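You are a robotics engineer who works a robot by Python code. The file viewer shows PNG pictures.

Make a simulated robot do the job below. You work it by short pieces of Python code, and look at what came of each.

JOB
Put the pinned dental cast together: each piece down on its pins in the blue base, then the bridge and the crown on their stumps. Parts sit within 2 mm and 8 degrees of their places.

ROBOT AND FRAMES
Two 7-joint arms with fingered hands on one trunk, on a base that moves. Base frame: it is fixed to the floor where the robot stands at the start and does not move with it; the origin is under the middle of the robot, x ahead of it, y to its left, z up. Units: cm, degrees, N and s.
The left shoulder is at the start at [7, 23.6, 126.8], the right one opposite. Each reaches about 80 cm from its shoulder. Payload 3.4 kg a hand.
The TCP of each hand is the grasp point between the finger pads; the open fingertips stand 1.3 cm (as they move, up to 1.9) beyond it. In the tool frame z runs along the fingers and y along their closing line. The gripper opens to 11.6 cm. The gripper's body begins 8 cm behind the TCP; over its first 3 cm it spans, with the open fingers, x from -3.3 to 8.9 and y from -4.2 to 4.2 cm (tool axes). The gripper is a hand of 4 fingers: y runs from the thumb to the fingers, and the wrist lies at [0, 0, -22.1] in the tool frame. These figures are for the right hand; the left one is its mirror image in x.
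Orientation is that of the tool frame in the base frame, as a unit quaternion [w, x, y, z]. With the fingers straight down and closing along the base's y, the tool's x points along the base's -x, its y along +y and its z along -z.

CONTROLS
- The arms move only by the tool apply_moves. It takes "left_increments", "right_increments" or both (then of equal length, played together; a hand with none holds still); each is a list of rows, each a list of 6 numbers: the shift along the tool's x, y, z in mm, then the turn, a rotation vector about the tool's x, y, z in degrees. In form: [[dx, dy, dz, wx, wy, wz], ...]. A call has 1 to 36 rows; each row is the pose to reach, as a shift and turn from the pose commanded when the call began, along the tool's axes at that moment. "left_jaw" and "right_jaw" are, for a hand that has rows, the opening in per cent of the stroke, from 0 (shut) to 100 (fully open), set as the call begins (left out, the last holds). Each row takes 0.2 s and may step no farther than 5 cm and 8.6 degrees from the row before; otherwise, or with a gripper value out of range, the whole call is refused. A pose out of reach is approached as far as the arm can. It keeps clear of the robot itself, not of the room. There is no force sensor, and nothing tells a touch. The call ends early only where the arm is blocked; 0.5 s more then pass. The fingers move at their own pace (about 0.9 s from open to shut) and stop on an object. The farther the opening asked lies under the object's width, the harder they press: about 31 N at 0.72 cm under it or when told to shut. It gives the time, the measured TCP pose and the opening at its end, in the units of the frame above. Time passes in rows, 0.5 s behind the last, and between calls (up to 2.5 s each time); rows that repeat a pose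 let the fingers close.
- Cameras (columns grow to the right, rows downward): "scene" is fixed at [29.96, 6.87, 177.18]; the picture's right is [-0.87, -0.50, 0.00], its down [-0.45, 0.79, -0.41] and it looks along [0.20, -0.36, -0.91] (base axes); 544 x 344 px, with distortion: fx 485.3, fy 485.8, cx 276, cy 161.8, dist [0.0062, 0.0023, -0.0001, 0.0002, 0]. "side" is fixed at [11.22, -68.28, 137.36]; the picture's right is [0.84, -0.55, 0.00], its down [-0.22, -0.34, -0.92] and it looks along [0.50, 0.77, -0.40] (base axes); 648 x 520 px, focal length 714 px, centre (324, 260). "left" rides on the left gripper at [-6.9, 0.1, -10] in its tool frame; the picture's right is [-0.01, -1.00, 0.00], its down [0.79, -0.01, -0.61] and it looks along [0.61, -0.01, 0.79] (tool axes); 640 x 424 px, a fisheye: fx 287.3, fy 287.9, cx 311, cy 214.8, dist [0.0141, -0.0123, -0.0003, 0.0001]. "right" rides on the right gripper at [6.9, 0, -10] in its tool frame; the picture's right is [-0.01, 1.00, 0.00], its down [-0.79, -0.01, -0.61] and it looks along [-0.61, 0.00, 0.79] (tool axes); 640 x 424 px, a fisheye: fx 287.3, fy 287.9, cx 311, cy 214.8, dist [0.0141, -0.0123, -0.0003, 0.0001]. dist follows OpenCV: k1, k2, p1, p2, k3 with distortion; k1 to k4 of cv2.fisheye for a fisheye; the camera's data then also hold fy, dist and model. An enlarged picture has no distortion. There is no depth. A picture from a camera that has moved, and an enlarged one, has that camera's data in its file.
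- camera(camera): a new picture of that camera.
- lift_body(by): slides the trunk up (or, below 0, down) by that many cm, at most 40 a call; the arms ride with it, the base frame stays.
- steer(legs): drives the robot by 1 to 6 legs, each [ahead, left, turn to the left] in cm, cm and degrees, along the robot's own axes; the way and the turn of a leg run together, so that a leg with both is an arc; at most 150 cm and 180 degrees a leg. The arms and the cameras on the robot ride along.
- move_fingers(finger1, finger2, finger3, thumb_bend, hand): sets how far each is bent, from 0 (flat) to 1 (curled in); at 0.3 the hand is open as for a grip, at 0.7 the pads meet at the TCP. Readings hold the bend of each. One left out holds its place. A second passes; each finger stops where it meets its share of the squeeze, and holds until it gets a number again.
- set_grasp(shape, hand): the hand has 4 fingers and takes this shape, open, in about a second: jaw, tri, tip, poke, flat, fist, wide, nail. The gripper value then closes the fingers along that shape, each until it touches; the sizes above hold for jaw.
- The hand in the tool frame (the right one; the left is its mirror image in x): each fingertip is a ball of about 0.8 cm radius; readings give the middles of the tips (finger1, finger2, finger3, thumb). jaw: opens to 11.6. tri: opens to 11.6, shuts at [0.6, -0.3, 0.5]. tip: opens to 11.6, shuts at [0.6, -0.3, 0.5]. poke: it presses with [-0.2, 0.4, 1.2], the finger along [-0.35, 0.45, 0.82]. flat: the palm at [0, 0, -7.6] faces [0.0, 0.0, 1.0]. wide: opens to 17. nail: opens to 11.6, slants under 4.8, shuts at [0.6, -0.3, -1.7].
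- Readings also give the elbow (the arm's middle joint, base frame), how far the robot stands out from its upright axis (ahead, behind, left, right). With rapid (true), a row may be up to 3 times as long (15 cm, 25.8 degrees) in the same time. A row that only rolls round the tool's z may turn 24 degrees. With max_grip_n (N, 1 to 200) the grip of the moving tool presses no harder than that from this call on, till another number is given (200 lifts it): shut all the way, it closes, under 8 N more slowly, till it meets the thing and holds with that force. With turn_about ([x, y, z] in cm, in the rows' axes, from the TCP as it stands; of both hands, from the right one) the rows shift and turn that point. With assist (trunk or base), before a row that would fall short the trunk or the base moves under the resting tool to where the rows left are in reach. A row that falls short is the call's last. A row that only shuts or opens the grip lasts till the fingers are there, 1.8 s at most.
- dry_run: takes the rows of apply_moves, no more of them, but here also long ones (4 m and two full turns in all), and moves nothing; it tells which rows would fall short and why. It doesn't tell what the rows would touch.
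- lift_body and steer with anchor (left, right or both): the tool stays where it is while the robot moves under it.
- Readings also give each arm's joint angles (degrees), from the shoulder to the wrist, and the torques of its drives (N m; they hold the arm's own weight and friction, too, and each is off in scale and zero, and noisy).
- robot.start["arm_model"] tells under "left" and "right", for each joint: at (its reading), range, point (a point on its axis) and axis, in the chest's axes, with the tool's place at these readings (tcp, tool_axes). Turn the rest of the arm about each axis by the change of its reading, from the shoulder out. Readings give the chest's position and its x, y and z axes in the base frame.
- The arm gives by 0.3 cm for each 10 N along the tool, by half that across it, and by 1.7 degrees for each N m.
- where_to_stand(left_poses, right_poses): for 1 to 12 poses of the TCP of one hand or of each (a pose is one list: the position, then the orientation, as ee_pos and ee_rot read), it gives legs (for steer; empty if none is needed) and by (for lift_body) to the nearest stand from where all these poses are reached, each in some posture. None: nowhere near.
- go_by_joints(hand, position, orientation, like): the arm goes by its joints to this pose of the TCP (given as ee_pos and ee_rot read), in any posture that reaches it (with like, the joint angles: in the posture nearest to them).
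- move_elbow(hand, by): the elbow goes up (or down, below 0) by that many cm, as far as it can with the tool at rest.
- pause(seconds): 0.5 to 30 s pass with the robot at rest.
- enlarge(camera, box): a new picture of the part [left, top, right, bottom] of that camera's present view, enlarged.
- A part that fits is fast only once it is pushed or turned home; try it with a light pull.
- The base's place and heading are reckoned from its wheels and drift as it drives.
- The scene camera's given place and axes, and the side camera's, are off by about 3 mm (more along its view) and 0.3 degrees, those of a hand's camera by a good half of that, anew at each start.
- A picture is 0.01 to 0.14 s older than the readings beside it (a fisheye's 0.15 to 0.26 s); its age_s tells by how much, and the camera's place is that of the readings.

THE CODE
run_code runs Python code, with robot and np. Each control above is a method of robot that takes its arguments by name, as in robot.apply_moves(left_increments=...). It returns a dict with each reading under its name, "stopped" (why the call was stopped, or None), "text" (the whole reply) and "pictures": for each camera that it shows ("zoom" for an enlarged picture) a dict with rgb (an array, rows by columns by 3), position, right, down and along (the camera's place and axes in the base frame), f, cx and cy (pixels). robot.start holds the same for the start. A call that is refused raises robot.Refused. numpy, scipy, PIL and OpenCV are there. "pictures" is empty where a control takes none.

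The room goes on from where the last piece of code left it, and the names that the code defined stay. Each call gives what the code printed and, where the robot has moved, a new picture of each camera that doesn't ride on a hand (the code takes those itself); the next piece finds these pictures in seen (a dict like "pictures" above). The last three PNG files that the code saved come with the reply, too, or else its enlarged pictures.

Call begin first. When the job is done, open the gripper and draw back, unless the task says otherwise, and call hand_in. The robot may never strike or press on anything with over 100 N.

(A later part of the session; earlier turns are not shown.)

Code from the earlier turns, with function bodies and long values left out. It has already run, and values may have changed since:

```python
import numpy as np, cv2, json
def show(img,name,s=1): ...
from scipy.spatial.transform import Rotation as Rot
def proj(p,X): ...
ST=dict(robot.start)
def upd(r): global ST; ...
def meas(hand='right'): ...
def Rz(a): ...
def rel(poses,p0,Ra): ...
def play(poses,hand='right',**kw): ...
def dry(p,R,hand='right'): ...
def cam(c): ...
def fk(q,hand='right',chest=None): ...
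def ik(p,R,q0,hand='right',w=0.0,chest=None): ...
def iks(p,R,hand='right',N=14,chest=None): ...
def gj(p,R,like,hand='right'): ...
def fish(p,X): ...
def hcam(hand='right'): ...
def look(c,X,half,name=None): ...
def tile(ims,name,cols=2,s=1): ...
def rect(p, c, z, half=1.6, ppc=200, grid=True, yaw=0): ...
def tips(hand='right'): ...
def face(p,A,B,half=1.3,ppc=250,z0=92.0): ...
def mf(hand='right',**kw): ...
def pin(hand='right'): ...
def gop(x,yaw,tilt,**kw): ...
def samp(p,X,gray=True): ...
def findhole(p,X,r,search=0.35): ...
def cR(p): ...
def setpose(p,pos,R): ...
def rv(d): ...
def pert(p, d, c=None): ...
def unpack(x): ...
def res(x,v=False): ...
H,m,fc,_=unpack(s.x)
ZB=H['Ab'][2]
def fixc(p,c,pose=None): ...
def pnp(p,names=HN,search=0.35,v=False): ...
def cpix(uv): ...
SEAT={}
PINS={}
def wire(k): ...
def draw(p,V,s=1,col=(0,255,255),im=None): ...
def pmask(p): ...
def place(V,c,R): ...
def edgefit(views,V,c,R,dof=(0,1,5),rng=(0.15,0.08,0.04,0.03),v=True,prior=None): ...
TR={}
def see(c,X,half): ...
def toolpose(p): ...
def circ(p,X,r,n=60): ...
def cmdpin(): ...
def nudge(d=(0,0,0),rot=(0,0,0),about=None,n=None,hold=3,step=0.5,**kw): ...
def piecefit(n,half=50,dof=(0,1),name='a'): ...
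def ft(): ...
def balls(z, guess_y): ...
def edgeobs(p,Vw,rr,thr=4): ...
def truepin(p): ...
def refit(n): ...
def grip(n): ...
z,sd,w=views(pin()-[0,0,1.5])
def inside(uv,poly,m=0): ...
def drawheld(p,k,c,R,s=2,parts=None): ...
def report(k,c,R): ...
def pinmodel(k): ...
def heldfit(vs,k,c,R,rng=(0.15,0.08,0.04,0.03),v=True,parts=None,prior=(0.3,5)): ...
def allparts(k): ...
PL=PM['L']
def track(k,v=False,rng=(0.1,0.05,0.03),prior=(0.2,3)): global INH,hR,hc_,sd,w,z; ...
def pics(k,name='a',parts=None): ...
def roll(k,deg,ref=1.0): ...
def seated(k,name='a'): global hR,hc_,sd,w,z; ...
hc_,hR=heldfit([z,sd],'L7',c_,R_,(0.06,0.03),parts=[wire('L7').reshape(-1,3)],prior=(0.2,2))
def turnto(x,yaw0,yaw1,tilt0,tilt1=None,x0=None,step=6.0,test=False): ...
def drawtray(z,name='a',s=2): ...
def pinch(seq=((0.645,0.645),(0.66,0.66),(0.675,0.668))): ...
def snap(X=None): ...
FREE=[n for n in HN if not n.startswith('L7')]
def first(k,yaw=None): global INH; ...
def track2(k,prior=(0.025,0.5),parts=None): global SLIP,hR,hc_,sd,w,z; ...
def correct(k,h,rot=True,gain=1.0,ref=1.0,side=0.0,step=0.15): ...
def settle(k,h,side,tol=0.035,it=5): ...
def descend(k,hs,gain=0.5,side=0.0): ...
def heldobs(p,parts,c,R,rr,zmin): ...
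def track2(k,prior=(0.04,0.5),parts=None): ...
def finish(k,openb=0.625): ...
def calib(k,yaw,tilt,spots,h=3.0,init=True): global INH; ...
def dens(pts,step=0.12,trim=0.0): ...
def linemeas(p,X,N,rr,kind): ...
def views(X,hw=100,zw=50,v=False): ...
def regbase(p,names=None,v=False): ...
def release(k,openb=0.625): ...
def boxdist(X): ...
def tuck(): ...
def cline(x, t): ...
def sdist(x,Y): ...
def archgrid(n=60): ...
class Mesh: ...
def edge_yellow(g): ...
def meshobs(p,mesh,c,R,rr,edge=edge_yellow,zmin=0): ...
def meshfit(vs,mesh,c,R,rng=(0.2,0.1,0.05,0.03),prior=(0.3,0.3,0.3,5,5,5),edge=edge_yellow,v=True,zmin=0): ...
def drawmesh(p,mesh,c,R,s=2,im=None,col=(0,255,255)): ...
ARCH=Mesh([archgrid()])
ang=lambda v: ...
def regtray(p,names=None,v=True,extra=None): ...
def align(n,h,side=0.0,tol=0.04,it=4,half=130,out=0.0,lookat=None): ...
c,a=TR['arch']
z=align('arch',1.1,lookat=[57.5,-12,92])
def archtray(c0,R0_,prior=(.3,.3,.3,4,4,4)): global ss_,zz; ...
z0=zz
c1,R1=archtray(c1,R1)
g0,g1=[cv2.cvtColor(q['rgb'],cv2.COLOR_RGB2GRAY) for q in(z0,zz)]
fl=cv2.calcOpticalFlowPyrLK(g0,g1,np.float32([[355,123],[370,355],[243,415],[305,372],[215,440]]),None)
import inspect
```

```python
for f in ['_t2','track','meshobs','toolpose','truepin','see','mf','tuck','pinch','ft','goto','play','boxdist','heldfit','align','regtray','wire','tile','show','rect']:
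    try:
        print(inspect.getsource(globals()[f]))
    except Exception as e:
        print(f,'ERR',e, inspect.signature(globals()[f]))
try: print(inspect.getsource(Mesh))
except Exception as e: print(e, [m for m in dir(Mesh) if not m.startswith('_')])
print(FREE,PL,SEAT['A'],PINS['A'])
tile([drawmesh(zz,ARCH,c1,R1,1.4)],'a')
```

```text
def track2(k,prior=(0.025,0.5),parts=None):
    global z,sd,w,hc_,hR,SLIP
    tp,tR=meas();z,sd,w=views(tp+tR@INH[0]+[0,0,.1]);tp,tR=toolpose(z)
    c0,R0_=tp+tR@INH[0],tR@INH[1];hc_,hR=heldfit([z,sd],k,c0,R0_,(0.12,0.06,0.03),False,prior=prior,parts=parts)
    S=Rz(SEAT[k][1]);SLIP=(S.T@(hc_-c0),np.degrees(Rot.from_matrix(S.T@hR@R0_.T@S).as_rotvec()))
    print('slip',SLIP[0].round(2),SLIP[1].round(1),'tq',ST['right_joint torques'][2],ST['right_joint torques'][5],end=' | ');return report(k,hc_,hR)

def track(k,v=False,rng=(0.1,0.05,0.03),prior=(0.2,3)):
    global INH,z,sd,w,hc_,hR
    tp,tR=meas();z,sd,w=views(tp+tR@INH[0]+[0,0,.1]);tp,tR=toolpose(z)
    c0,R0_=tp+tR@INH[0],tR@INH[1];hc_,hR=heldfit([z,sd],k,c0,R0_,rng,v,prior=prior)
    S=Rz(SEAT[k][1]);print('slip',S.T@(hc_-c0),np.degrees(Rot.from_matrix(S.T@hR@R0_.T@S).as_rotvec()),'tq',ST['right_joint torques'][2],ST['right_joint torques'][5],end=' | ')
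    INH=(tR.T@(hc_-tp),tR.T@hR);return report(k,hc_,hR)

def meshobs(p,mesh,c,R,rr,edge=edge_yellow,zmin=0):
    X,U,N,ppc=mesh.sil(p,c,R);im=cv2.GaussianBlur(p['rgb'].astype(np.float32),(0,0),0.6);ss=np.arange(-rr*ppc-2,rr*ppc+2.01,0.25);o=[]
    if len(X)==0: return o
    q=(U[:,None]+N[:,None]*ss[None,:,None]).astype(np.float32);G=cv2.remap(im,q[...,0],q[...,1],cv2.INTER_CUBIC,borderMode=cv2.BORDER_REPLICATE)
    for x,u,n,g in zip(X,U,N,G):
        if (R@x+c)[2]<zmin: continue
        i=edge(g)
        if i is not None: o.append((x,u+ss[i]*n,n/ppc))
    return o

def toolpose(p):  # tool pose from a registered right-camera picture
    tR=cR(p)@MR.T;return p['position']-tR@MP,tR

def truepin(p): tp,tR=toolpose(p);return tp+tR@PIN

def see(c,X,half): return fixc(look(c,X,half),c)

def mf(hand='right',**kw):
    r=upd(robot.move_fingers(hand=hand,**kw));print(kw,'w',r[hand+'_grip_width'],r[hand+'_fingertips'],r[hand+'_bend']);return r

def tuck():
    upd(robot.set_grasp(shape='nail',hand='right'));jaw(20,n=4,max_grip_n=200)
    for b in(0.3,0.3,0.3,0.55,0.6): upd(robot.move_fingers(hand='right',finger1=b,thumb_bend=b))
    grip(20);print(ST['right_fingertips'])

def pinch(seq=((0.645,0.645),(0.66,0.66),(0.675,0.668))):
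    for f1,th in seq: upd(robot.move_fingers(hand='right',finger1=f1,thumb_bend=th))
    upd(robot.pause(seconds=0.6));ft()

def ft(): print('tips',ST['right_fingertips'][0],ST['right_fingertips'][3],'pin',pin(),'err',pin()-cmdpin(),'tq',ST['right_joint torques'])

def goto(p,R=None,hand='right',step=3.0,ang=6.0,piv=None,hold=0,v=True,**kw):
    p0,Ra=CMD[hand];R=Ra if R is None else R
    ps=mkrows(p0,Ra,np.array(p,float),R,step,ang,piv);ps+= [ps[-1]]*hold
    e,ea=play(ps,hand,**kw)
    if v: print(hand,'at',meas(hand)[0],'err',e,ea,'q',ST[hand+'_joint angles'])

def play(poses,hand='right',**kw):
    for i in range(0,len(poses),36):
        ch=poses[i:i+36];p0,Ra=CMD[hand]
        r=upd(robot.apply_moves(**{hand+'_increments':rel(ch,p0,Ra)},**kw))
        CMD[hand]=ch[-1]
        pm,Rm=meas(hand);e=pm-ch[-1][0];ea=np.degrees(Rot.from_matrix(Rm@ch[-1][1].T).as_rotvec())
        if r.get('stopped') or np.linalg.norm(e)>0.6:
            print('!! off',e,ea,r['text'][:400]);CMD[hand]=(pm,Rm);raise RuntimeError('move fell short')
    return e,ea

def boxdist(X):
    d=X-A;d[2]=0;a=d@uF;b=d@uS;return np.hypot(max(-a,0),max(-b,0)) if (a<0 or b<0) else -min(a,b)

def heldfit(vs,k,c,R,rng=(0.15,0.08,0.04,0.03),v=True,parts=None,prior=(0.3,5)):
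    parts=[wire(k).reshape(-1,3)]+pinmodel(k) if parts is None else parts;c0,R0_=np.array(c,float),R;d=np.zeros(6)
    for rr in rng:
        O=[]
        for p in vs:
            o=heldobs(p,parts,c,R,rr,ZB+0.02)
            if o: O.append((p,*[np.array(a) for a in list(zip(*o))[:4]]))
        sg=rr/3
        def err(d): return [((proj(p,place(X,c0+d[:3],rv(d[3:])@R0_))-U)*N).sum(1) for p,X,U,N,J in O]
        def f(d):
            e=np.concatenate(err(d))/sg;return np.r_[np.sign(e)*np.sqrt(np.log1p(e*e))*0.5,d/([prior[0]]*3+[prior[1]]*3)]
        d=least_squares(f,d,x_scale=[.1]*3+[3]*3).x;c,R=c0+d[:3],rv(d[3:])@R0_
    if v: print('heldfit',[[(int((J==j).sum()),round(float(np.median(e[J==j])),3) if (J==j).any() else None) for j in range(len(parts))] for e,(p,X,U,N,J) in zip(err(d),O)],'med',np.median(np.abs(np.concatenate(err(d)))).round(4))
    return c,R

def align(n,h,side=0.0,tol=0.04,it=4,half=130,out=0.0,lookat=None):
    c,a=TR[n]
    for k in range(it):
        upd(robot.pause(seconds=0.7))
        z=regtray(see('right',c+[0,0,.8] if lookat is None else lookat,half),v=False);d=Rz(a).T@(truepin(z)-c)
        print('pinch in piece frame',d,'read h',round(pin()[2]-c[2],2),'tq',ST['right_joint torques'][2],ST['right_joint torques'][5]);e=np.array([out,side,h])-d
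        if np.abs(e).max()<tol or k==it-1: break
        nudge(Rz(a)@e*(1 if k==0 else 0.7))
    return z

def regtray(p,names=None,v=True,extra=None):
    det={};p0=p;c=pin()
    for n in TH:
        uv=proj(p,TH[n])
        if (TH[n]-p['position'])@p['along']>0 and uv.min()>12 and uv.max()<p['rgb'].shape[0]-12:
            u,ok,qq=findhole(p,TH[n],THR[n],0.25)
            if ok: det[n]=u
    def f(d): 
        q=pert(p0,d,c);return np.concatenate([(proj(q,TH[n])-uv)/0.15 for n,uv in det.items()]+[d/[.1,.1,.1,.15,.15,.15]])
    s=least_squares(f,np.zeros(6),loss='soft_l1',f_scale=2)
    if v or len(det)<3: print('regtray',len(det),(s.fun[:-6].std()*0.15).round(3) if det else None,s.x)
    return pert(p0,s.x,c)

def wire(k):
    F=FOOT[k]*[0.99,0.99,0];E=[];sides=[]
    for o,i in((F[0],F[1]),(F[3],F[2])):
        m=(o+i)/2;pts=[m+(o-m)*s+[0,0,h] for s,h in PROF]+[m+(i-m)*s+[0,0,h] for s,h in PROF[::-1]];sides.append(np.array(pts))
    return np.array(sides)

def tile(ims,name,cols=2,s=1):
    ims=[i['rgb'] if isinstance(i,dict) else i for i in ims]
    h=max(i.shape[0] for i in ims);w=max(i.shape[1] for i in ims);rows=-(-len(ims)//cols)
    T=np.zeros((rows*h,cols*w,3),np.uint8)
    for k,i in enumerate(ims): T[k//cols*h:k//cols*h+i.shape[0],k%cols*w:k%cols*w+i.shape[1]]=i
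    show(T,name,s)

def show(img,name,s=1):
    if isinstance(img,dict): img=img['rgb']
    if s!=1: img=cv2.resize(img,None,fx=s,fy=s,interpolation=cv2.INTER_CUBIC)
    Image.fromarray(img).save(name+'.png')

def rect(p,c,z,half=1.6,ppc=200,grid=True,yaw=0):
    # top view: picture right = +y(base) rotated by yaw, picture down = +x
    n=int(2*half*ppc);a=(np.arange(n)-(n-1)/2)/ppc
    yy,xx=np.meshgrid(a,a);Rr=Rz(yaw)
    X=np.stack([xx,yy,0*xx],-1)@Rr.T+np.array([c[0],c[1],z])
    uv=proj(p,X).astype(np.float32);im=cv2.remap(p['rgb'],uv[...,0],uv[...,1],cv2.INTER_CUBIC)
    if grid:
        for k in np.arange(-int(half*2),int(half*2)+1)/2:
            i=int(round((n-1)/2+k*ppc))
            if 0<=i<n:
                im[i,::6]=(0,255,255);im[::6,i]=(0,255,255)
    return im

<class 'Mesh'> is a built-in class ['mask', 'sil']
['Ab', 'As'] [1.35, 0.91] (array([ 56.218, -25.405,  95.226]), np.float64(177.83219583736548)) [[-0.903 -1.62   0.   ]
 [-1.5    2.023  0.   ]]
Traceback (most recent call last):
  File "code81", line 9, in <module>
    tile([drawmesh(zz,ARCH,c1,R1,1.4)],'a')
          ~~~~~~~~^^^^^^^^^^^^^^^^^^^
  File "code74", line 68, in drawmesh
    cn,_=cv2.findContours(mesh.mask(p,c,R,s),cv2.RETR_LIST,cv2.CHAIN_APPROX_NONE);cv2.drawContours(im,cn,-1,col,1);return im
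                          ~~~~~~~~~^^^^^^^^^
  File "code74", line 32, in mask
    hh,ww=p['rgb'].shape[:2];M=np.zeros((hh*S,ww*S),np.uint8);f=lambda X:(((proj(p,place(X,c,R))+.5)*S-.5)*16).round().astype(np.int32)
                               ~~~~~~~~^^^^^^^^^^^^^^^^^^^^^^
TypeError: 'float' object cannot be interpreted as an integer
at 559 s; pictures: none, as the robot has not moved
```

```python
tp,tR=toolpose(zz);INH=(tR.T@(c1-tp),tR.T@R1);print(INH[0],pin(),cmdpin())
INH_tray=INH
yaw0=TR['arch'][1]+90;print(yaw0)
nudge((0,0,2.0),step=0.3);nudge((0,0,3.6),step=0.5);ft()
yA=SEAT['A'][1]+90-360+2.4
turnto([56.0,-16.0,101.0],yaw0,yA,20,test=True)
```

```text
[ 2.343 -0.232  1.529] [ 59.199 -14.654  95.457] [ 59.202 -14.61   95.517]
-19.665531953202688
tips [1.93, 1.24, 0.48] [1.89, -1.53, 0.14] pin [ 59.249 -14.533 101.057] err [ 0.046  0.078 -0.06 ] tq [10.59, 0.95, 5.54, 0.53, -0.29, 0.05, -0.04]
every row is in reach
right fingertips at the last pose, as now bent (base frame): [[57.2, -15.9, 100.9], [58.0, -18.7, 104.3], [54.1, -18.7, 104.3], [54.5, -15.8, 101.2]]
at 563 s; pictures: scene, side
```

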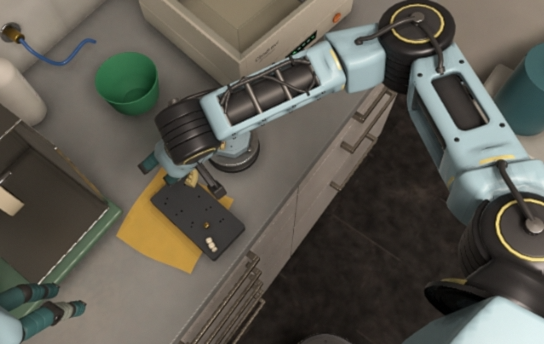

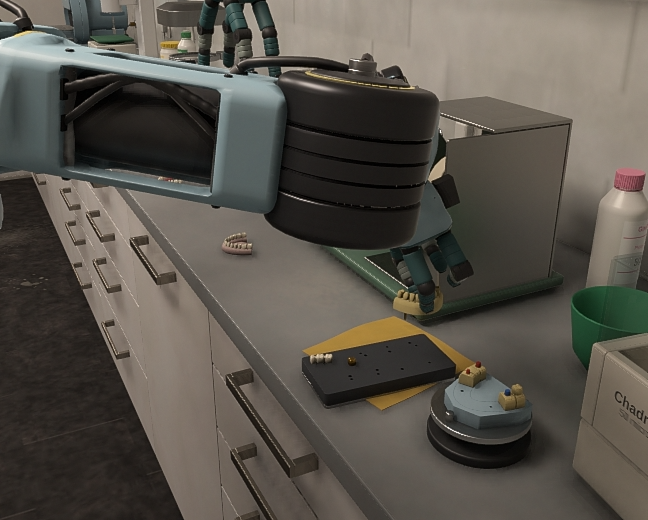

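```python
turnto([56.0,-16.0,101.0],yaw0,yA,20,step=4.0);ft()
gop([55.6,-25.4,100.6],yA,20,step=0.7,hold=3);upd(robot.pause(seconds=1.0));ft()
def trackA(prior=(0.15,0.15,0.15,3,3,3),rng=(0.15,0.08,0.04,0.03),v=True,keep=False,name=None):
    global z,sd,w,hc_,hR,SLIP,INH
    upd(robot.pause(seconds=0.8))
    tp,tR=meas();c0=tp+tR@INH[0];X=c0+tR@INH[1]@[-0.9,0,0.5]
    w,det=regbase(see('right',np.array([58.0,-25.5,ZB])*0.8+0.2*X,110),v=v)
    z=setpose(see('right',X,100),w['position'],cR(w));sd=see('side',X,54)
    tp,tR=toolpose(z);c0,R0_=tp+tR@INH[0],tR@INH[1]
    hc_,hR=meshfit([z,sd],ARCH,c0,R0_,rng,prior,v=v,zmin=ZB+0.03)
    S=Rz(SEAT['A'][1]);SLIP=(S.T@(hc_-c0),np.degrees(Rot.from_matrix(S.T@hR@R0_.T@S).as_rotvec()))
    print('slip',SLIP[0].round(2),SLIP[1].round(1),'tq',ST['right_joint torques'][2],ST['right_joint torques'][5],end=' | ')
    if keep: INH=(tR.T@(hc_-tp),tR.T@hR)
    if name: tile([drawmesh(z,ARCH,hc_,hR,2),drawmesh(sd,ARCH,hc_,hR,2)],name)
    return report('A',hc_,hR)
trackA(name='a');show(w,'b',1.5)
```

```text
at [ 56.127 -15.981 101.055] [79.1, 45.4, -87.1, 100.3, 69.7, -102.8, 53.6] [36.17, -33.12, 125.29]
tips [1.93, 1.24, 0.48] [1.89, -1.53, 0.14] pin [ 56.127 -15.981 101.055] err [0.127 0.019 0.055] tq [11.35, -0.1, 5.46, 0.23, -0.13, -0.33, -0.01]
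right at [ 55.77 -26.9  101.66] err [0.178 0.111 0.048] [-0.11   0.122 -0.007] q [78.6, 59.2, -87.6, 101.7, 67.8, -97.6, 42.3]
tips [1.93, 1.24, 0.48] [1.89, -1.53, 0.14] pin [ 55.798 -25.269 100.667] err [0.198 0.131 0.067] tq [10.56, 1.14, 5.4, 0.34, -0.2, -0.21, -0.04]
regbase holes 1 line 45 edge 133 [-0.152  0.013 -0.072 -0.102 -0.006  0.072]
meshfit [(81, -0.004, 0.005), (40, -0.008, 0.01)]
slip [-0.01  0.03 -0.02] [-0.   0.1  0.5] tq 5.38 -0.23 | seat frame: bottom [ 0.823 -0.159  4.126] rot [-1.608 -2.385  0.644] long tip [ 0.898 -0.207  2.786] short tip [ 0.841 -0.203  3.097]
at 573 s; pictures: scene, side, b.png
```

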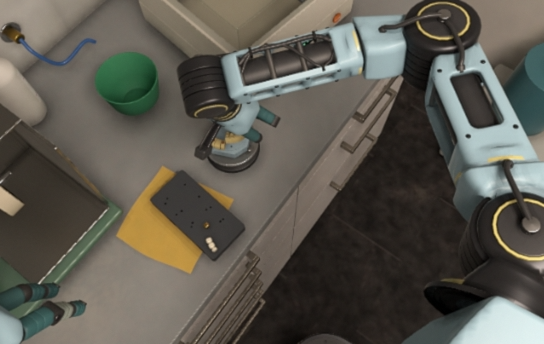

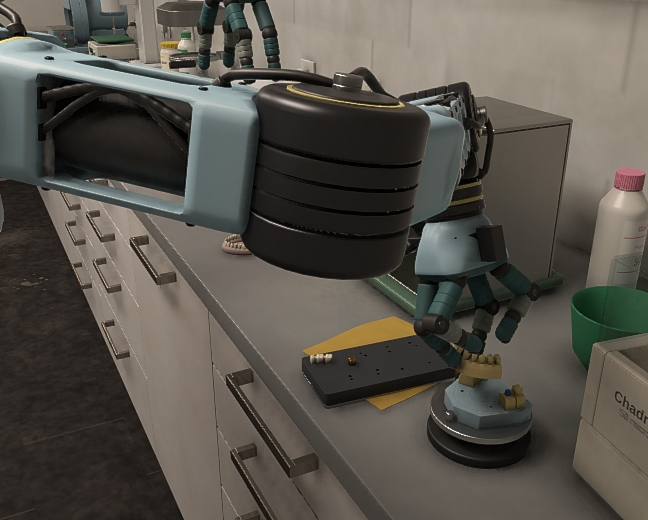

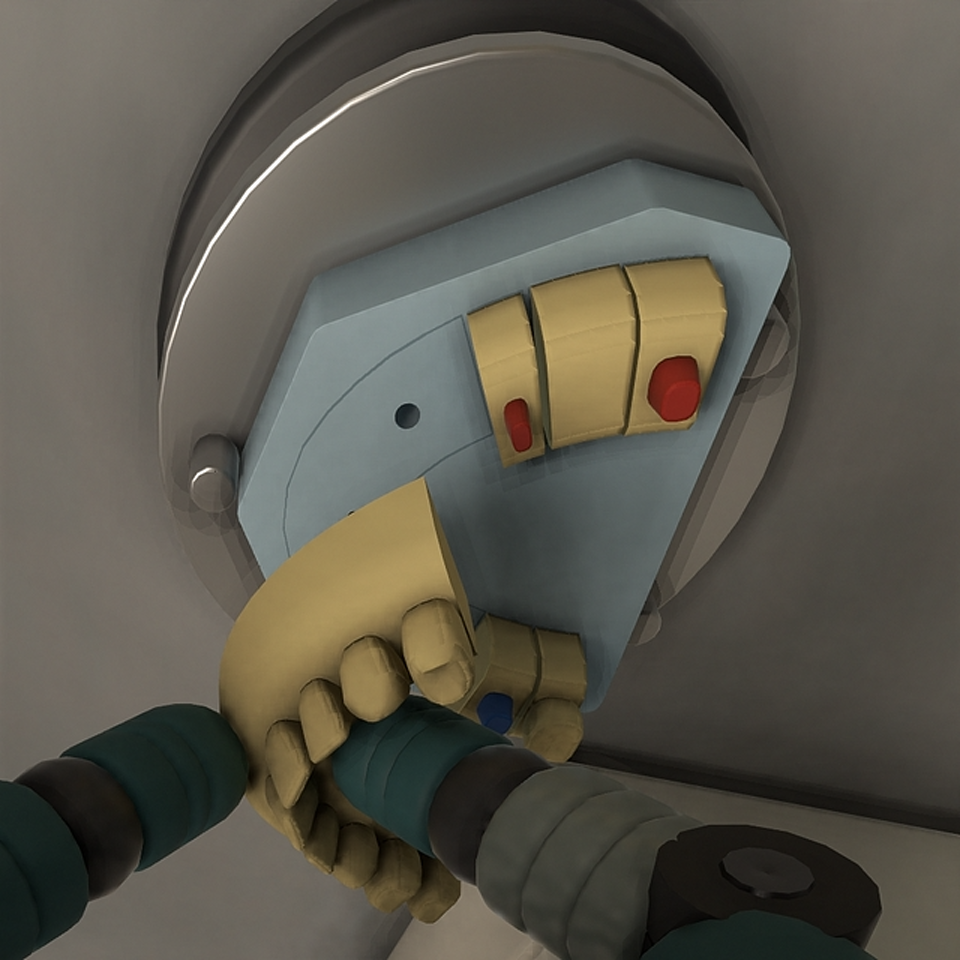

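```python
def picsA(name='a'):
    u=((proj(sd,hc_+hR@[-1,0,0.2])+.5)*2).astype(int);im=drawmesh(sd,ARCH,hc_,hR,2)
    for X in place(PINS['A']-np.c_[np.zeros((2,2)),PL],hc_,hR): cv2.circle(im,tuple(((proj(sd,X)+.5)*2).astype(int)),3,(255,0,0),-1)
    for n in('Ab','As'): cv2.circle(im,tuple(((proj(sd,H[n])+.5)*2).astype(int)),2,(0,255,0),-1)
    u=np.clip(u,400,[im.shape[1]-400,im.shape[0]-400])
    tile([cv2.resize(drawmesh(z,ARCH,hc_,hR,2),(800,800),interpolation=cv2.INTER_AREA),im[u[1]-400:u[1]+400,u[0]-400:u[0]+400]],name)
def corrA(h,out=0.0,side=0.0,rot=True,gain=1.0,ref=1.0,step=0.15):
    cs,a=SEAT['A'];S=Rz(a);r=np.degrees(Rot.from_matrix(S@hR.T).as_rotvec()) if rot else np.zeros(3)
    L=np.array([-1.2,0.0,-ref]);X=hc_+hR@L;d=cs+S@(L+[out,side,h])-X;d[:2]*=gain
    nudge(d,r,about=cmdpin()+(X-truepin(z)),step=step)
corrA(2.4,out=0.4,step=0.3)
trackA();picsA()
```

```text
regbase holes 1 line 38 edge 131 [-0.046  0.015  0.022 -0.021 -0.074  0.111]
meshfit [(87, -0.004, 0.009), (59, 0.001, 0.004)]
slip [ 0.    0.06 -0.02] [ 1.4 -1.4 -0.3] tq 5.37 -0.23 | seat frame: bottom [0.416 0.03  2.4  ] rot [ 1.214 -1.401 -0.647] long tip [0.432 0.069 0.994] short tip [0.462 0.066 1.497]
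at 576 s; pictures: scene, side, a.png
```

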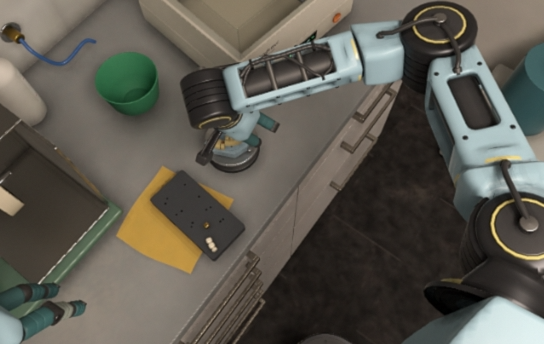

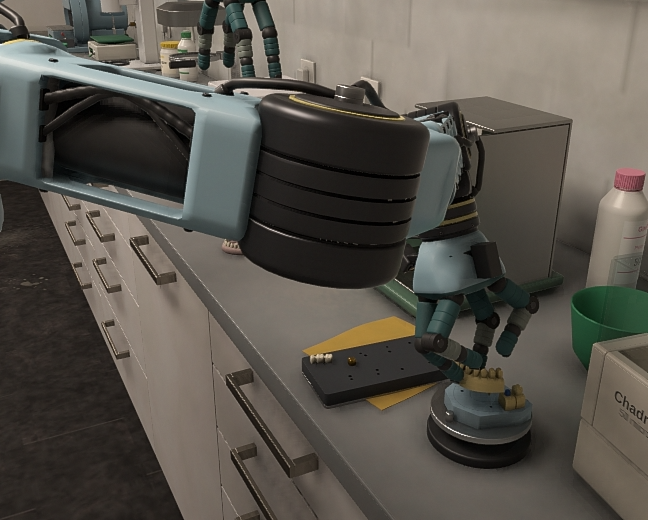

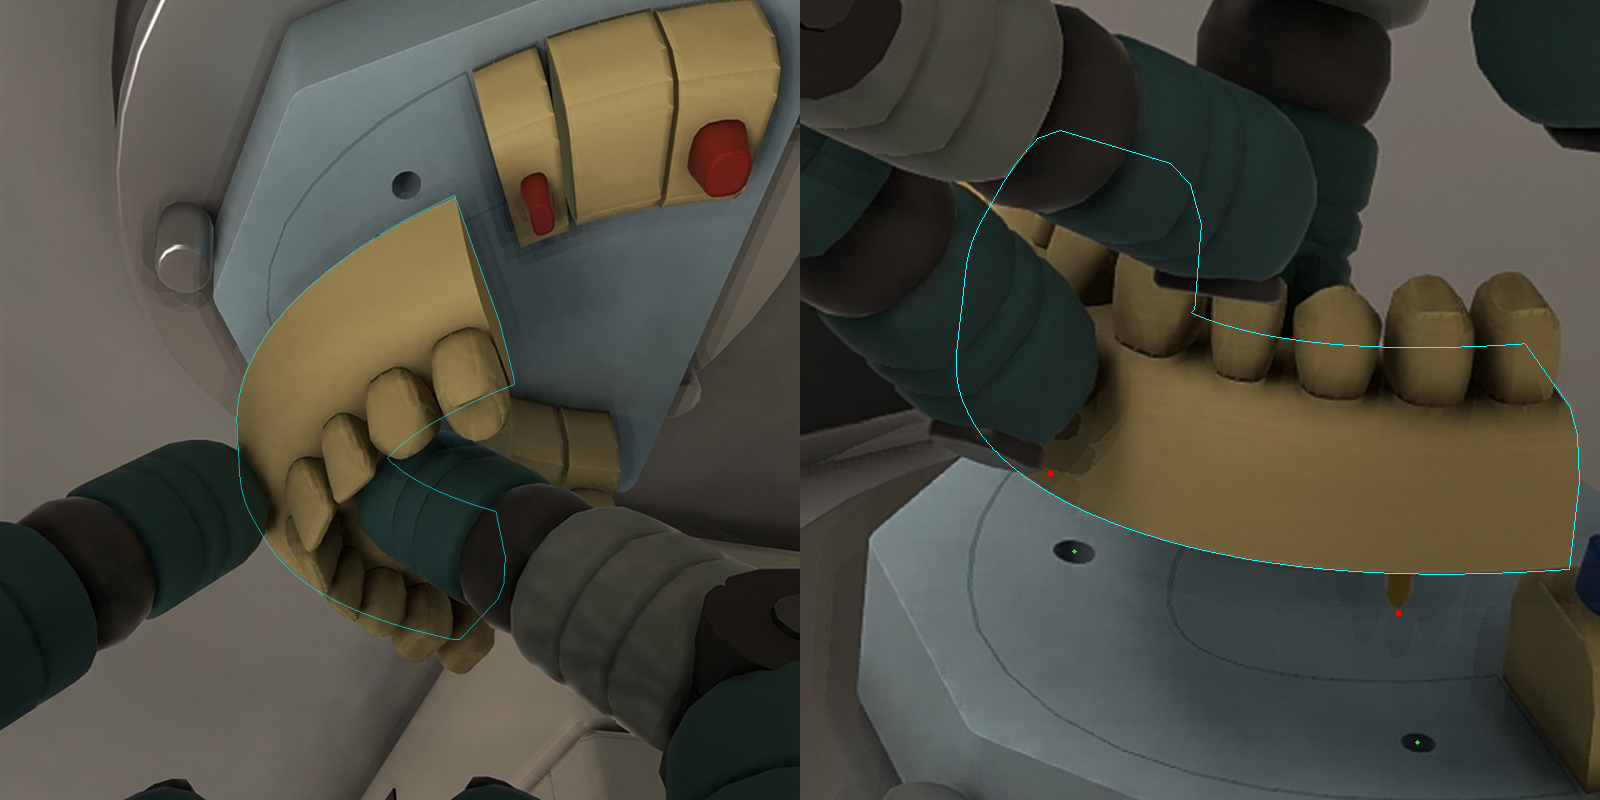

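```python
def intool(p,tp,tR):
    q=dict(p);q['position']=tR.T@(p['position']-tp)
    for k_ in('right','down','along'): q[k_]=tR.T@p[k_]
    return q
VS=[]
def addv():
    tp,tR=toolpose(z);VS.extend([intool(z,tp,tR),intool(sd,tp,tR)])
addv()
for (h,o,s_) in [(2.9,0.9,0.5),(2.4,1.2,-0.4),(2.0,0.3,0.0)]:
    corrA(h,out=o,side=s_,rot=False,step=0.3);trackA(v=False);addv()
cI,RI=meshfit(VS,ARCH,INH[0],INH[1],(0.12,0.06,0.03,0.03),(0.3,0.3,0.3,5,5,5),zmin=-1e9)
tp,tR=toolpose(z);S=Rz(SEAT['A'][1])
print('dINH',S.T@tR@(cI-INH[0]),np.degrees(Rot.from_matrix(S.T@tR@RI@INH[1].T@tR.T@S).as_rotvec()))
INH=(cI,RI);hc_,hR=tp+tR@cI,tR@RI;report('A',hc_,hR);picsA()
```

```text
slip [ 0.    0.05 -0.01] [ 1.1 -1.2 -0.2] tq 5.4 -0.23 | seat frame: bottom [0.897 0.402 2.903] rot [ 0.921 -1.149 -0.456] long tip [0.912 0.431 1.509] short tip [0.931 0.428 1.996]
slip [0.   0.01 0.01] [-0.5 -0.4  0.8] tq 5.37 -0.24 | seat frame: bottom [ 1.212 -0.458  2.465] rot [-0.673 -0.426  0.481] long tip [ 1.235 -0.482  1.127] short tip [ 1.202 -0.482  1.52 ]
slip [ 0.    0.04 -0.03] [ 0.8 -0.9 -0.2] tq 5.3 -0.23 | seat frame: bottom [0.265 0.063 2.008] rot [ 0.655 -1.017 -0.533] long tip [0.274 0.087 0.624] short tip [0.3   0.087 1.095]
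meshfit [(86, -0.001, 0.007), (62, 0.001, 0.006), (85, -0.001, 0.007), (63, 0.004, 0.006), (84, -0.001, 0.008), (57, 0.005, 0.008), (84, -0.001, 0.007), (48, -0.01, 0.012)]
dINH [ 0.003  0.046 -0.017] [ 1.076 -1.136 -0.185]
seat frame: bottom [0.264 0.066 2.018] rot [ 0.953 -1.219 -0.526] long tip [0.279 0.097 0.622] short tip [0.302 0.094 1.111]
at 583 s; pictures: scene, side, a.png
```

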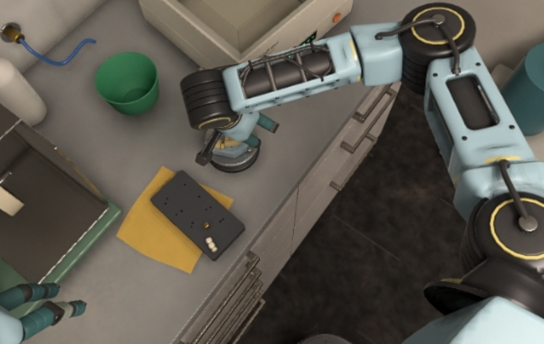

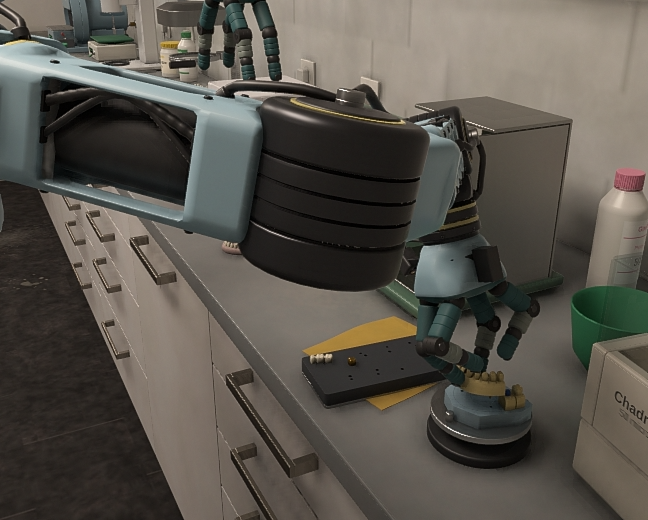

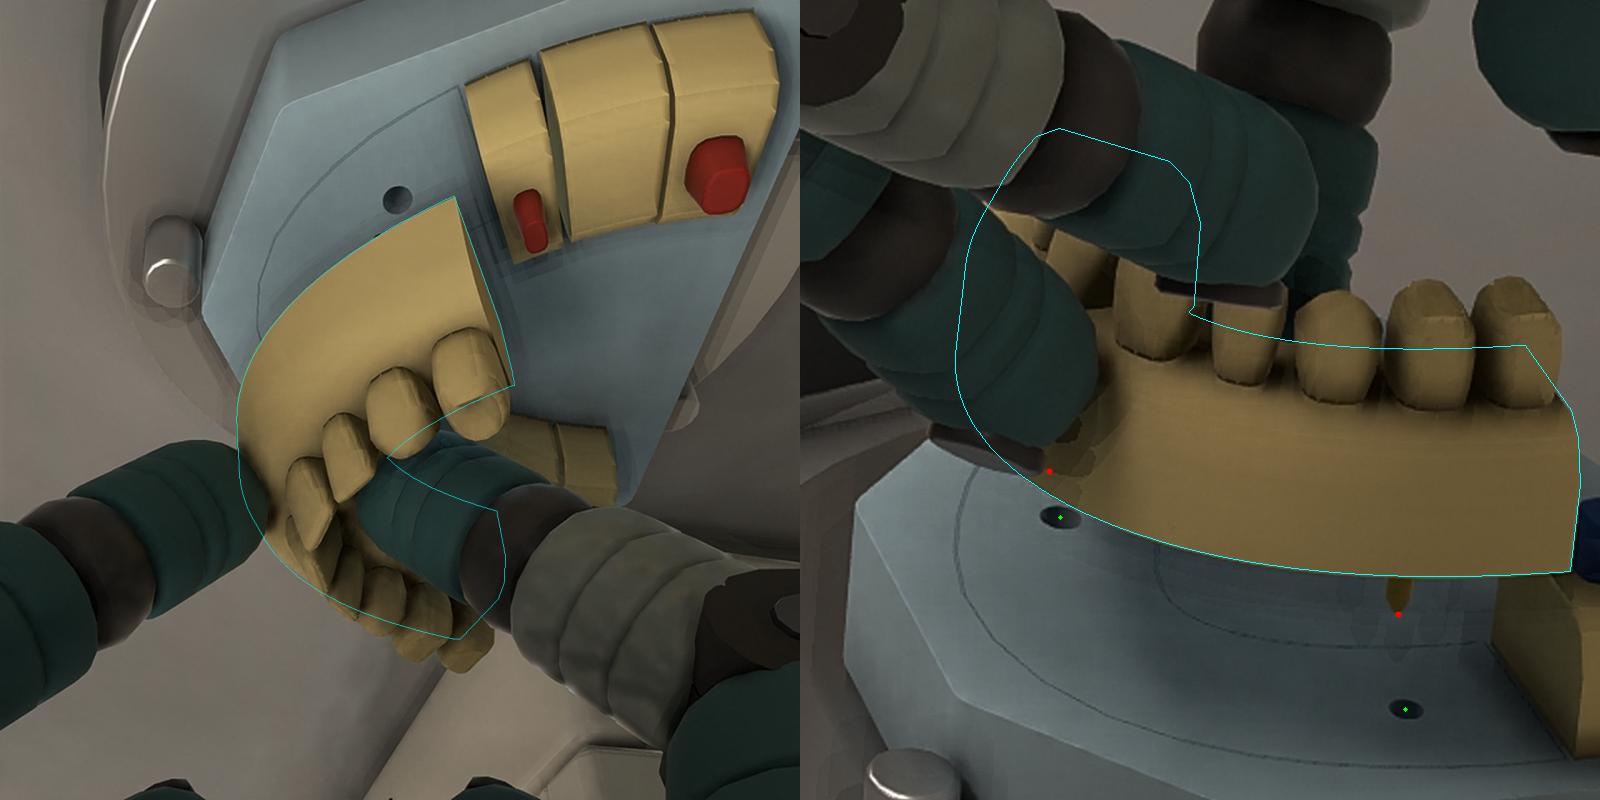

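```python
PR=(0.03,0.03,0.03,0.5,0.5,0.5)
corrA(1.6,out=0.03,side=0.0);trackA(PR,v=False)
for i in range(4):
    b,e,dt=report('A',hc_,hR)
    if np.abs(dt[:,:2]-[0.015,0]).max()<0.04: break
    corrA(1.55,out=0.015,rot=abs(e[2])>0.7,gain=0.7);trackA(PR,v=False)
def tipsA(name='b'):
    T=place(PINS['A']-np.c_[np.zeros((2,2)),PL],hc_,hR);ims=[]
    for p,X in((z,T[0]),(sd,T[0]),(sd,T[1])):
        u=proj(p,X);r=50;M=np.array([[5,0,250-5*u[0]],[0,5,250-5*u[1]]]);im=cv2.warpAffine(p['rgb'],M,(500,500),flags=cv2.INTER_CUBIC)
        im=np.clip(im.astype(float)*1.5,0,255).astype(np.uint8)
        cv2.circle(im,(250,250),3,(255,0,0),-1);ims.append(im)
    tile(ims,name,3)
picsA();tipsA()
```

```text
slip [ 0.01 -0.01 -0.  ] [-0.5  0.   0.2] tq 5.36 -0.21 | seat frame: bottom [0.072 0.002 1.577] rot [-0.251 -0.109  0.119] long tip [ 0.078 -0.006  0.233] short tip [ 0.07  -0.005  0.655]
seat frame: bottom [0.072 0.002 1.577] rot [-0.251 -0.109  0.119] long tip [ 0.078 -0.006  0.233] short tip [ 0.07  -0.005  0.655]
slip [ 0.01 -0.01 -0.  ] [-0.5  0.   0.2] tq 5.39 -0.18 | seat frame: bottom [0.073 0.001 1.578] rot [-0.34  -0.113  0.162] long tip [ 0.081 -0.01   0.235] short tip [ 0.069 -0.009  0.653]
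seat frame: bottom [0.073 0.001 1.578] rot [-0.34  -0.113  0.162] long tip [ 0.081 -0.01   0.235] short tip [ 0.069 -0.009  0.653]
slip [ 0.01 -0.01 -0.01] [-0.3  0.1 -0.2] tq 5.34 -0.23 | seat frame: bottom [-0.047  0.069  1.48 ] rot [-0.069 -0.072 -0.218] long tip [-0.052  0.071  0.131] short tip [-0.038  0.073  0.565]
seat frame: bottom [-0.047  0.069  1.48 ] rot [-0.069 -0.072 -0.218] long tip [-0.052  0.071  0.131] short tip [-0.038  0.073  0.565]
slip [ 0.01 -0.01 -0.  ] [-0.5  0.1  0.2] tq 5.37 -0.19 | seat frame: bottom [0.022 0.023 1.585] rot [-0.318 -0.076  0.173] long tip [0.029 0.013 0.243] short tip [0.017 0.013 0.662]
seat frame: bottom [0.022 0.023 1.585] rot [-0.318 -0.076  0.173] long tip [0.029 0.013 0.243] short tip [0.017 0.013 0.662]
at 590 s; pictures: scene, side, a.png, b.png
```

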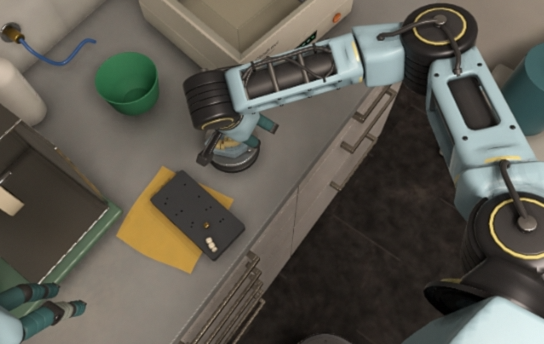

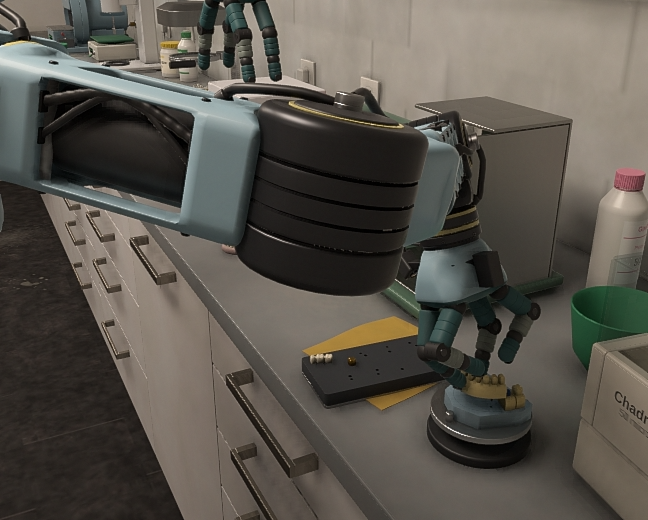

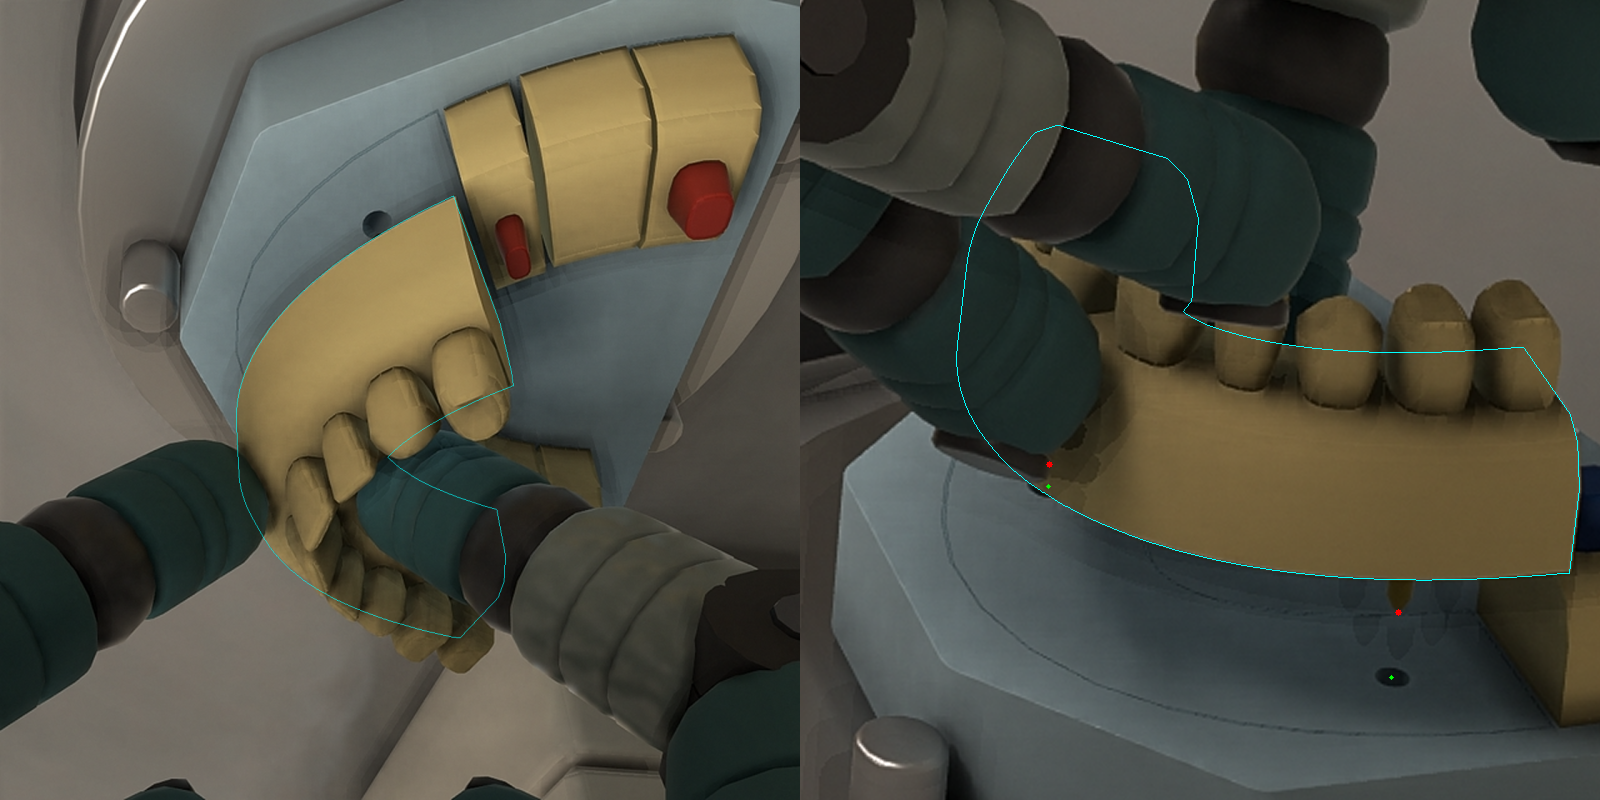

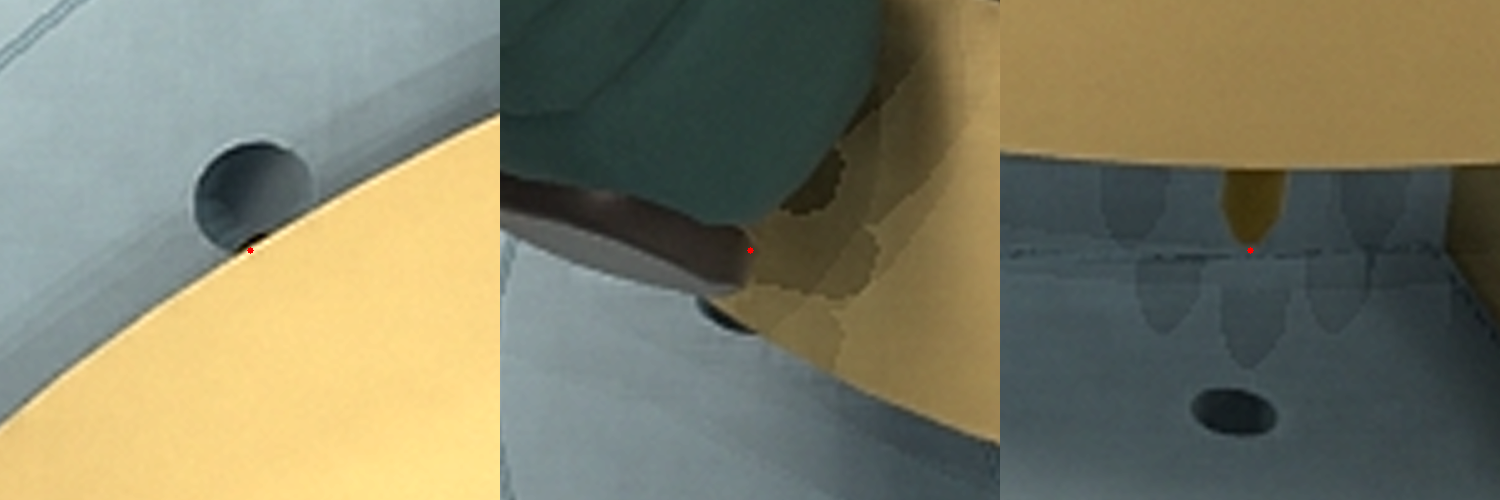

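```python
def descA(hs,gain=0.5):
    for h in hs:
        corrA(h,out=0.01,rot=False,gain=gain,ref=min(0.9,max(h,0.2)));b,e,dt=trackA(PR,v=False)
        if np.linalg.norm(SLIP[0])>0.08 or np.linalg.norm(SLIP[1])>2.0 or b[2]-h>0.13: print('** check');return False
    return True
ok=descA([1.35,1.15,0.95,0.75,0.5]);picsA()
```

```text
slip [ 0.01 -0.01 -0.  ] [-0.5 -0.   0.3] tq 5.39 -0.22 | seat frame: bottom [-0.045  0.007  1.39 ] rot [-0.324 -0.156  0.251] long tip [-0.034 -0.004  0.047] short tip [-0.052 -0.005  0.465]
slip [ 0.01 -0.01 -0.  ] [-0.3  0.1 -0. ] tq 5.36 -0.19 | seat frame: bottom [0.026 0.007 1.109] rot [-0.085 -0.033 -0.044] long tip [ 0.026  0.006 -0.239] short tip [0.028 0.007 0.196]
slip [ 0.01 -0.01 -0.01] [-0.1  0.1 -0.1] tq 5.34 -0.2 | seat frame: bottom [ 0.02  -0.005  0.902] rot [ 0.101 -0.111 -0.158] long tip [ 0.018 -0.    -0.452] short tip [ 0.027  0.001 -0.007]
slip [ 0.03 -0.   -0.02] [-0.1 -0.2  0.4] tq 5.4 -0.13 | seat frame: bottom [-0.027 -0.012  0.808] rot [ 0.153 -0.404  0.353] long tip [-0.007 -0.014 -0.552] short tip [-0.033 -0.018 -0.107]
slip [ 0.01 -0.01 -0.02] [-0.2  0.1  0.2] tq 5.3 -0.22 | seat frame: bottom [0.035 0.    0.497] rot [ 0.029 -0.038  0.175] long tip [ 0.041 -0.002 -0.855] short tip [ 0.03  -0.004 -0.413]
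at 600 s; pictures: scene, side, a.png
```

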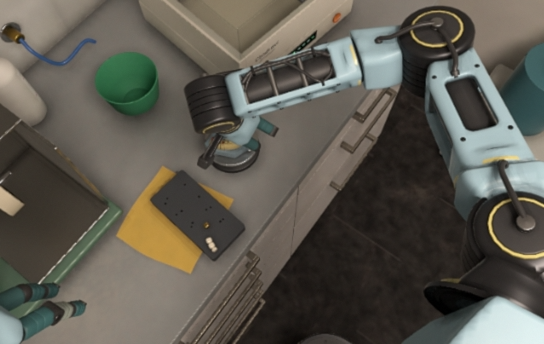

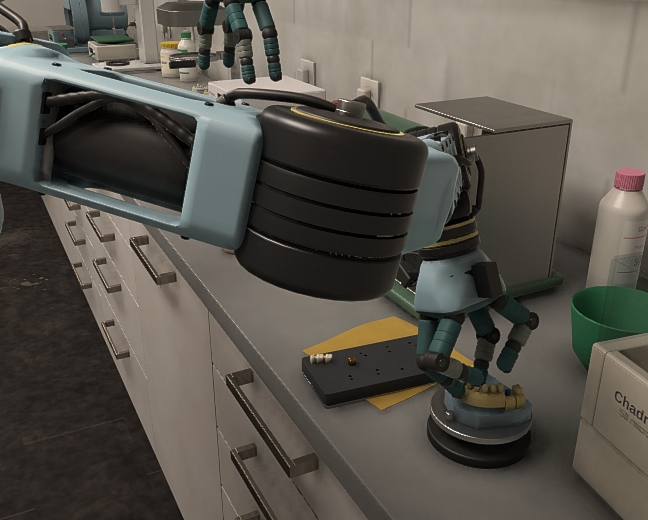

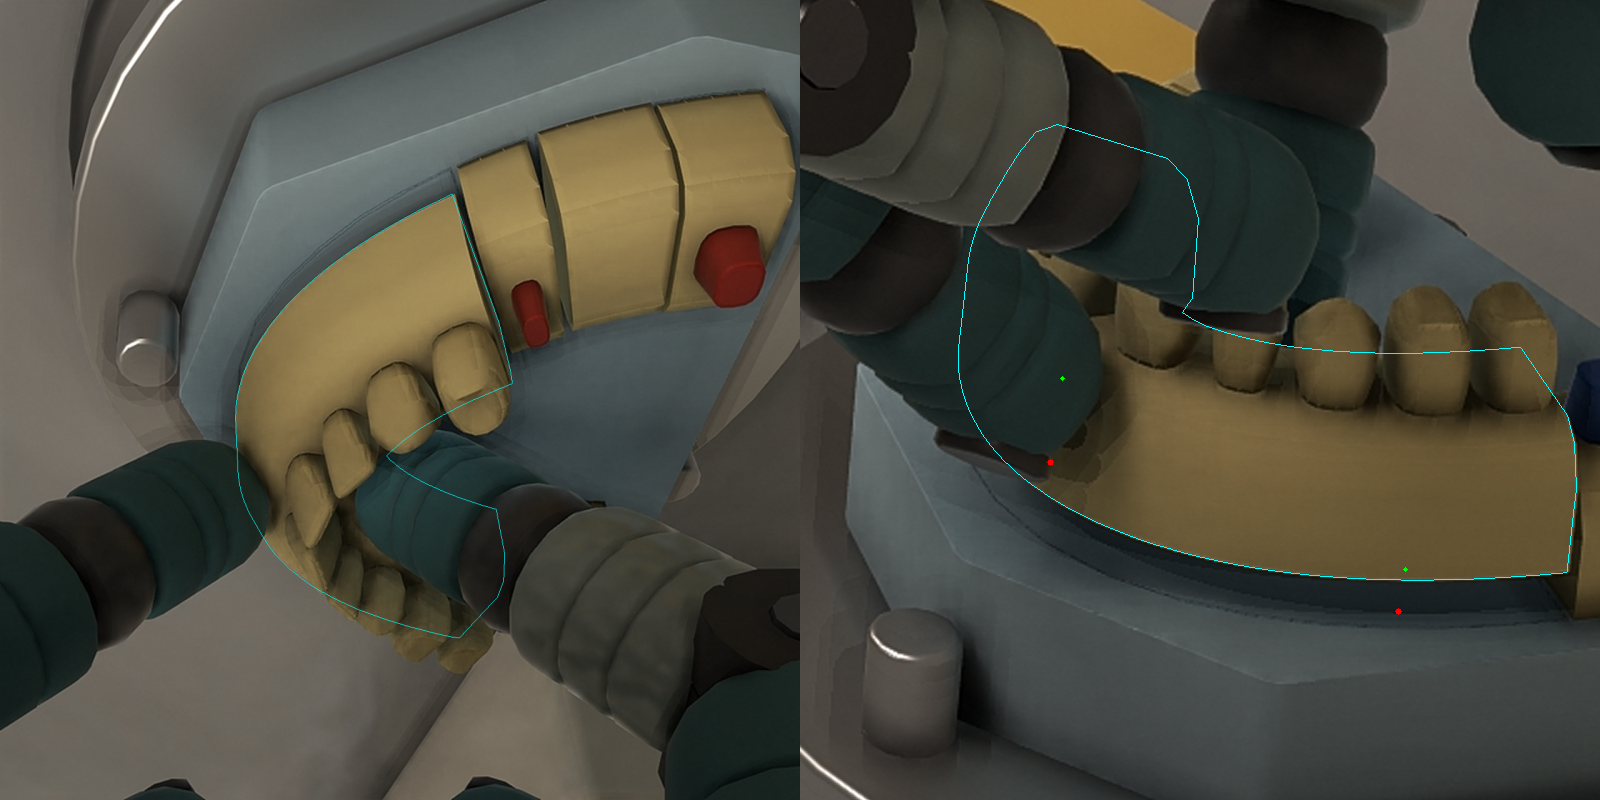

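```python
ok=descA([0.28,0.1,-0.04],gain=0.35);ft();picsA()
```

```text
slip [ 0.02 -0.02 -0.02] [-0.3  0.1  0. ] tq 5.28 -0.26 | seat frame: bottom [0.047 0.028 0.275] rot [-0.152 -0.012  0.011] long tip [ 0.048  0.024 -1.071] short tip [ 0.047  0.025 -0.641]
slip [ 0.   -0.01 -0.03] [ 0.3  0.6 -0.1] tq 5.25 -0.24 | seat frame: bottom [ 0.037 -0.029  0.093] rot [ 0.543  0.486 -0.185] long tip [ 0.02  -0.014 -1.264] short tip [ 0.036 -0.016 -0.785]
slip [ 0.01 -0.01 -0.01] [ 0.1 -0.   0.2] tq 4.69 -0.22 | seat frame: bottom [ 0.022 -0.015  0.004] rot [ 0.295 -0.188  0.117] long tip [ 0.03  -0.01  -1.357] short tip [ 0.021 -0.014 -0.9  ]
tips [1.93, 1.1, 0.45] [1.86, -1.38, 0.17] pin [ 56.351 -25.438  96.431] err [-0.05  0.12 -0.04] tq [9.71, 1.4, 4.69, 0.62, -0.06, -0.22, -0.05]
at 605 s; pictures: scene, side, a.png
```

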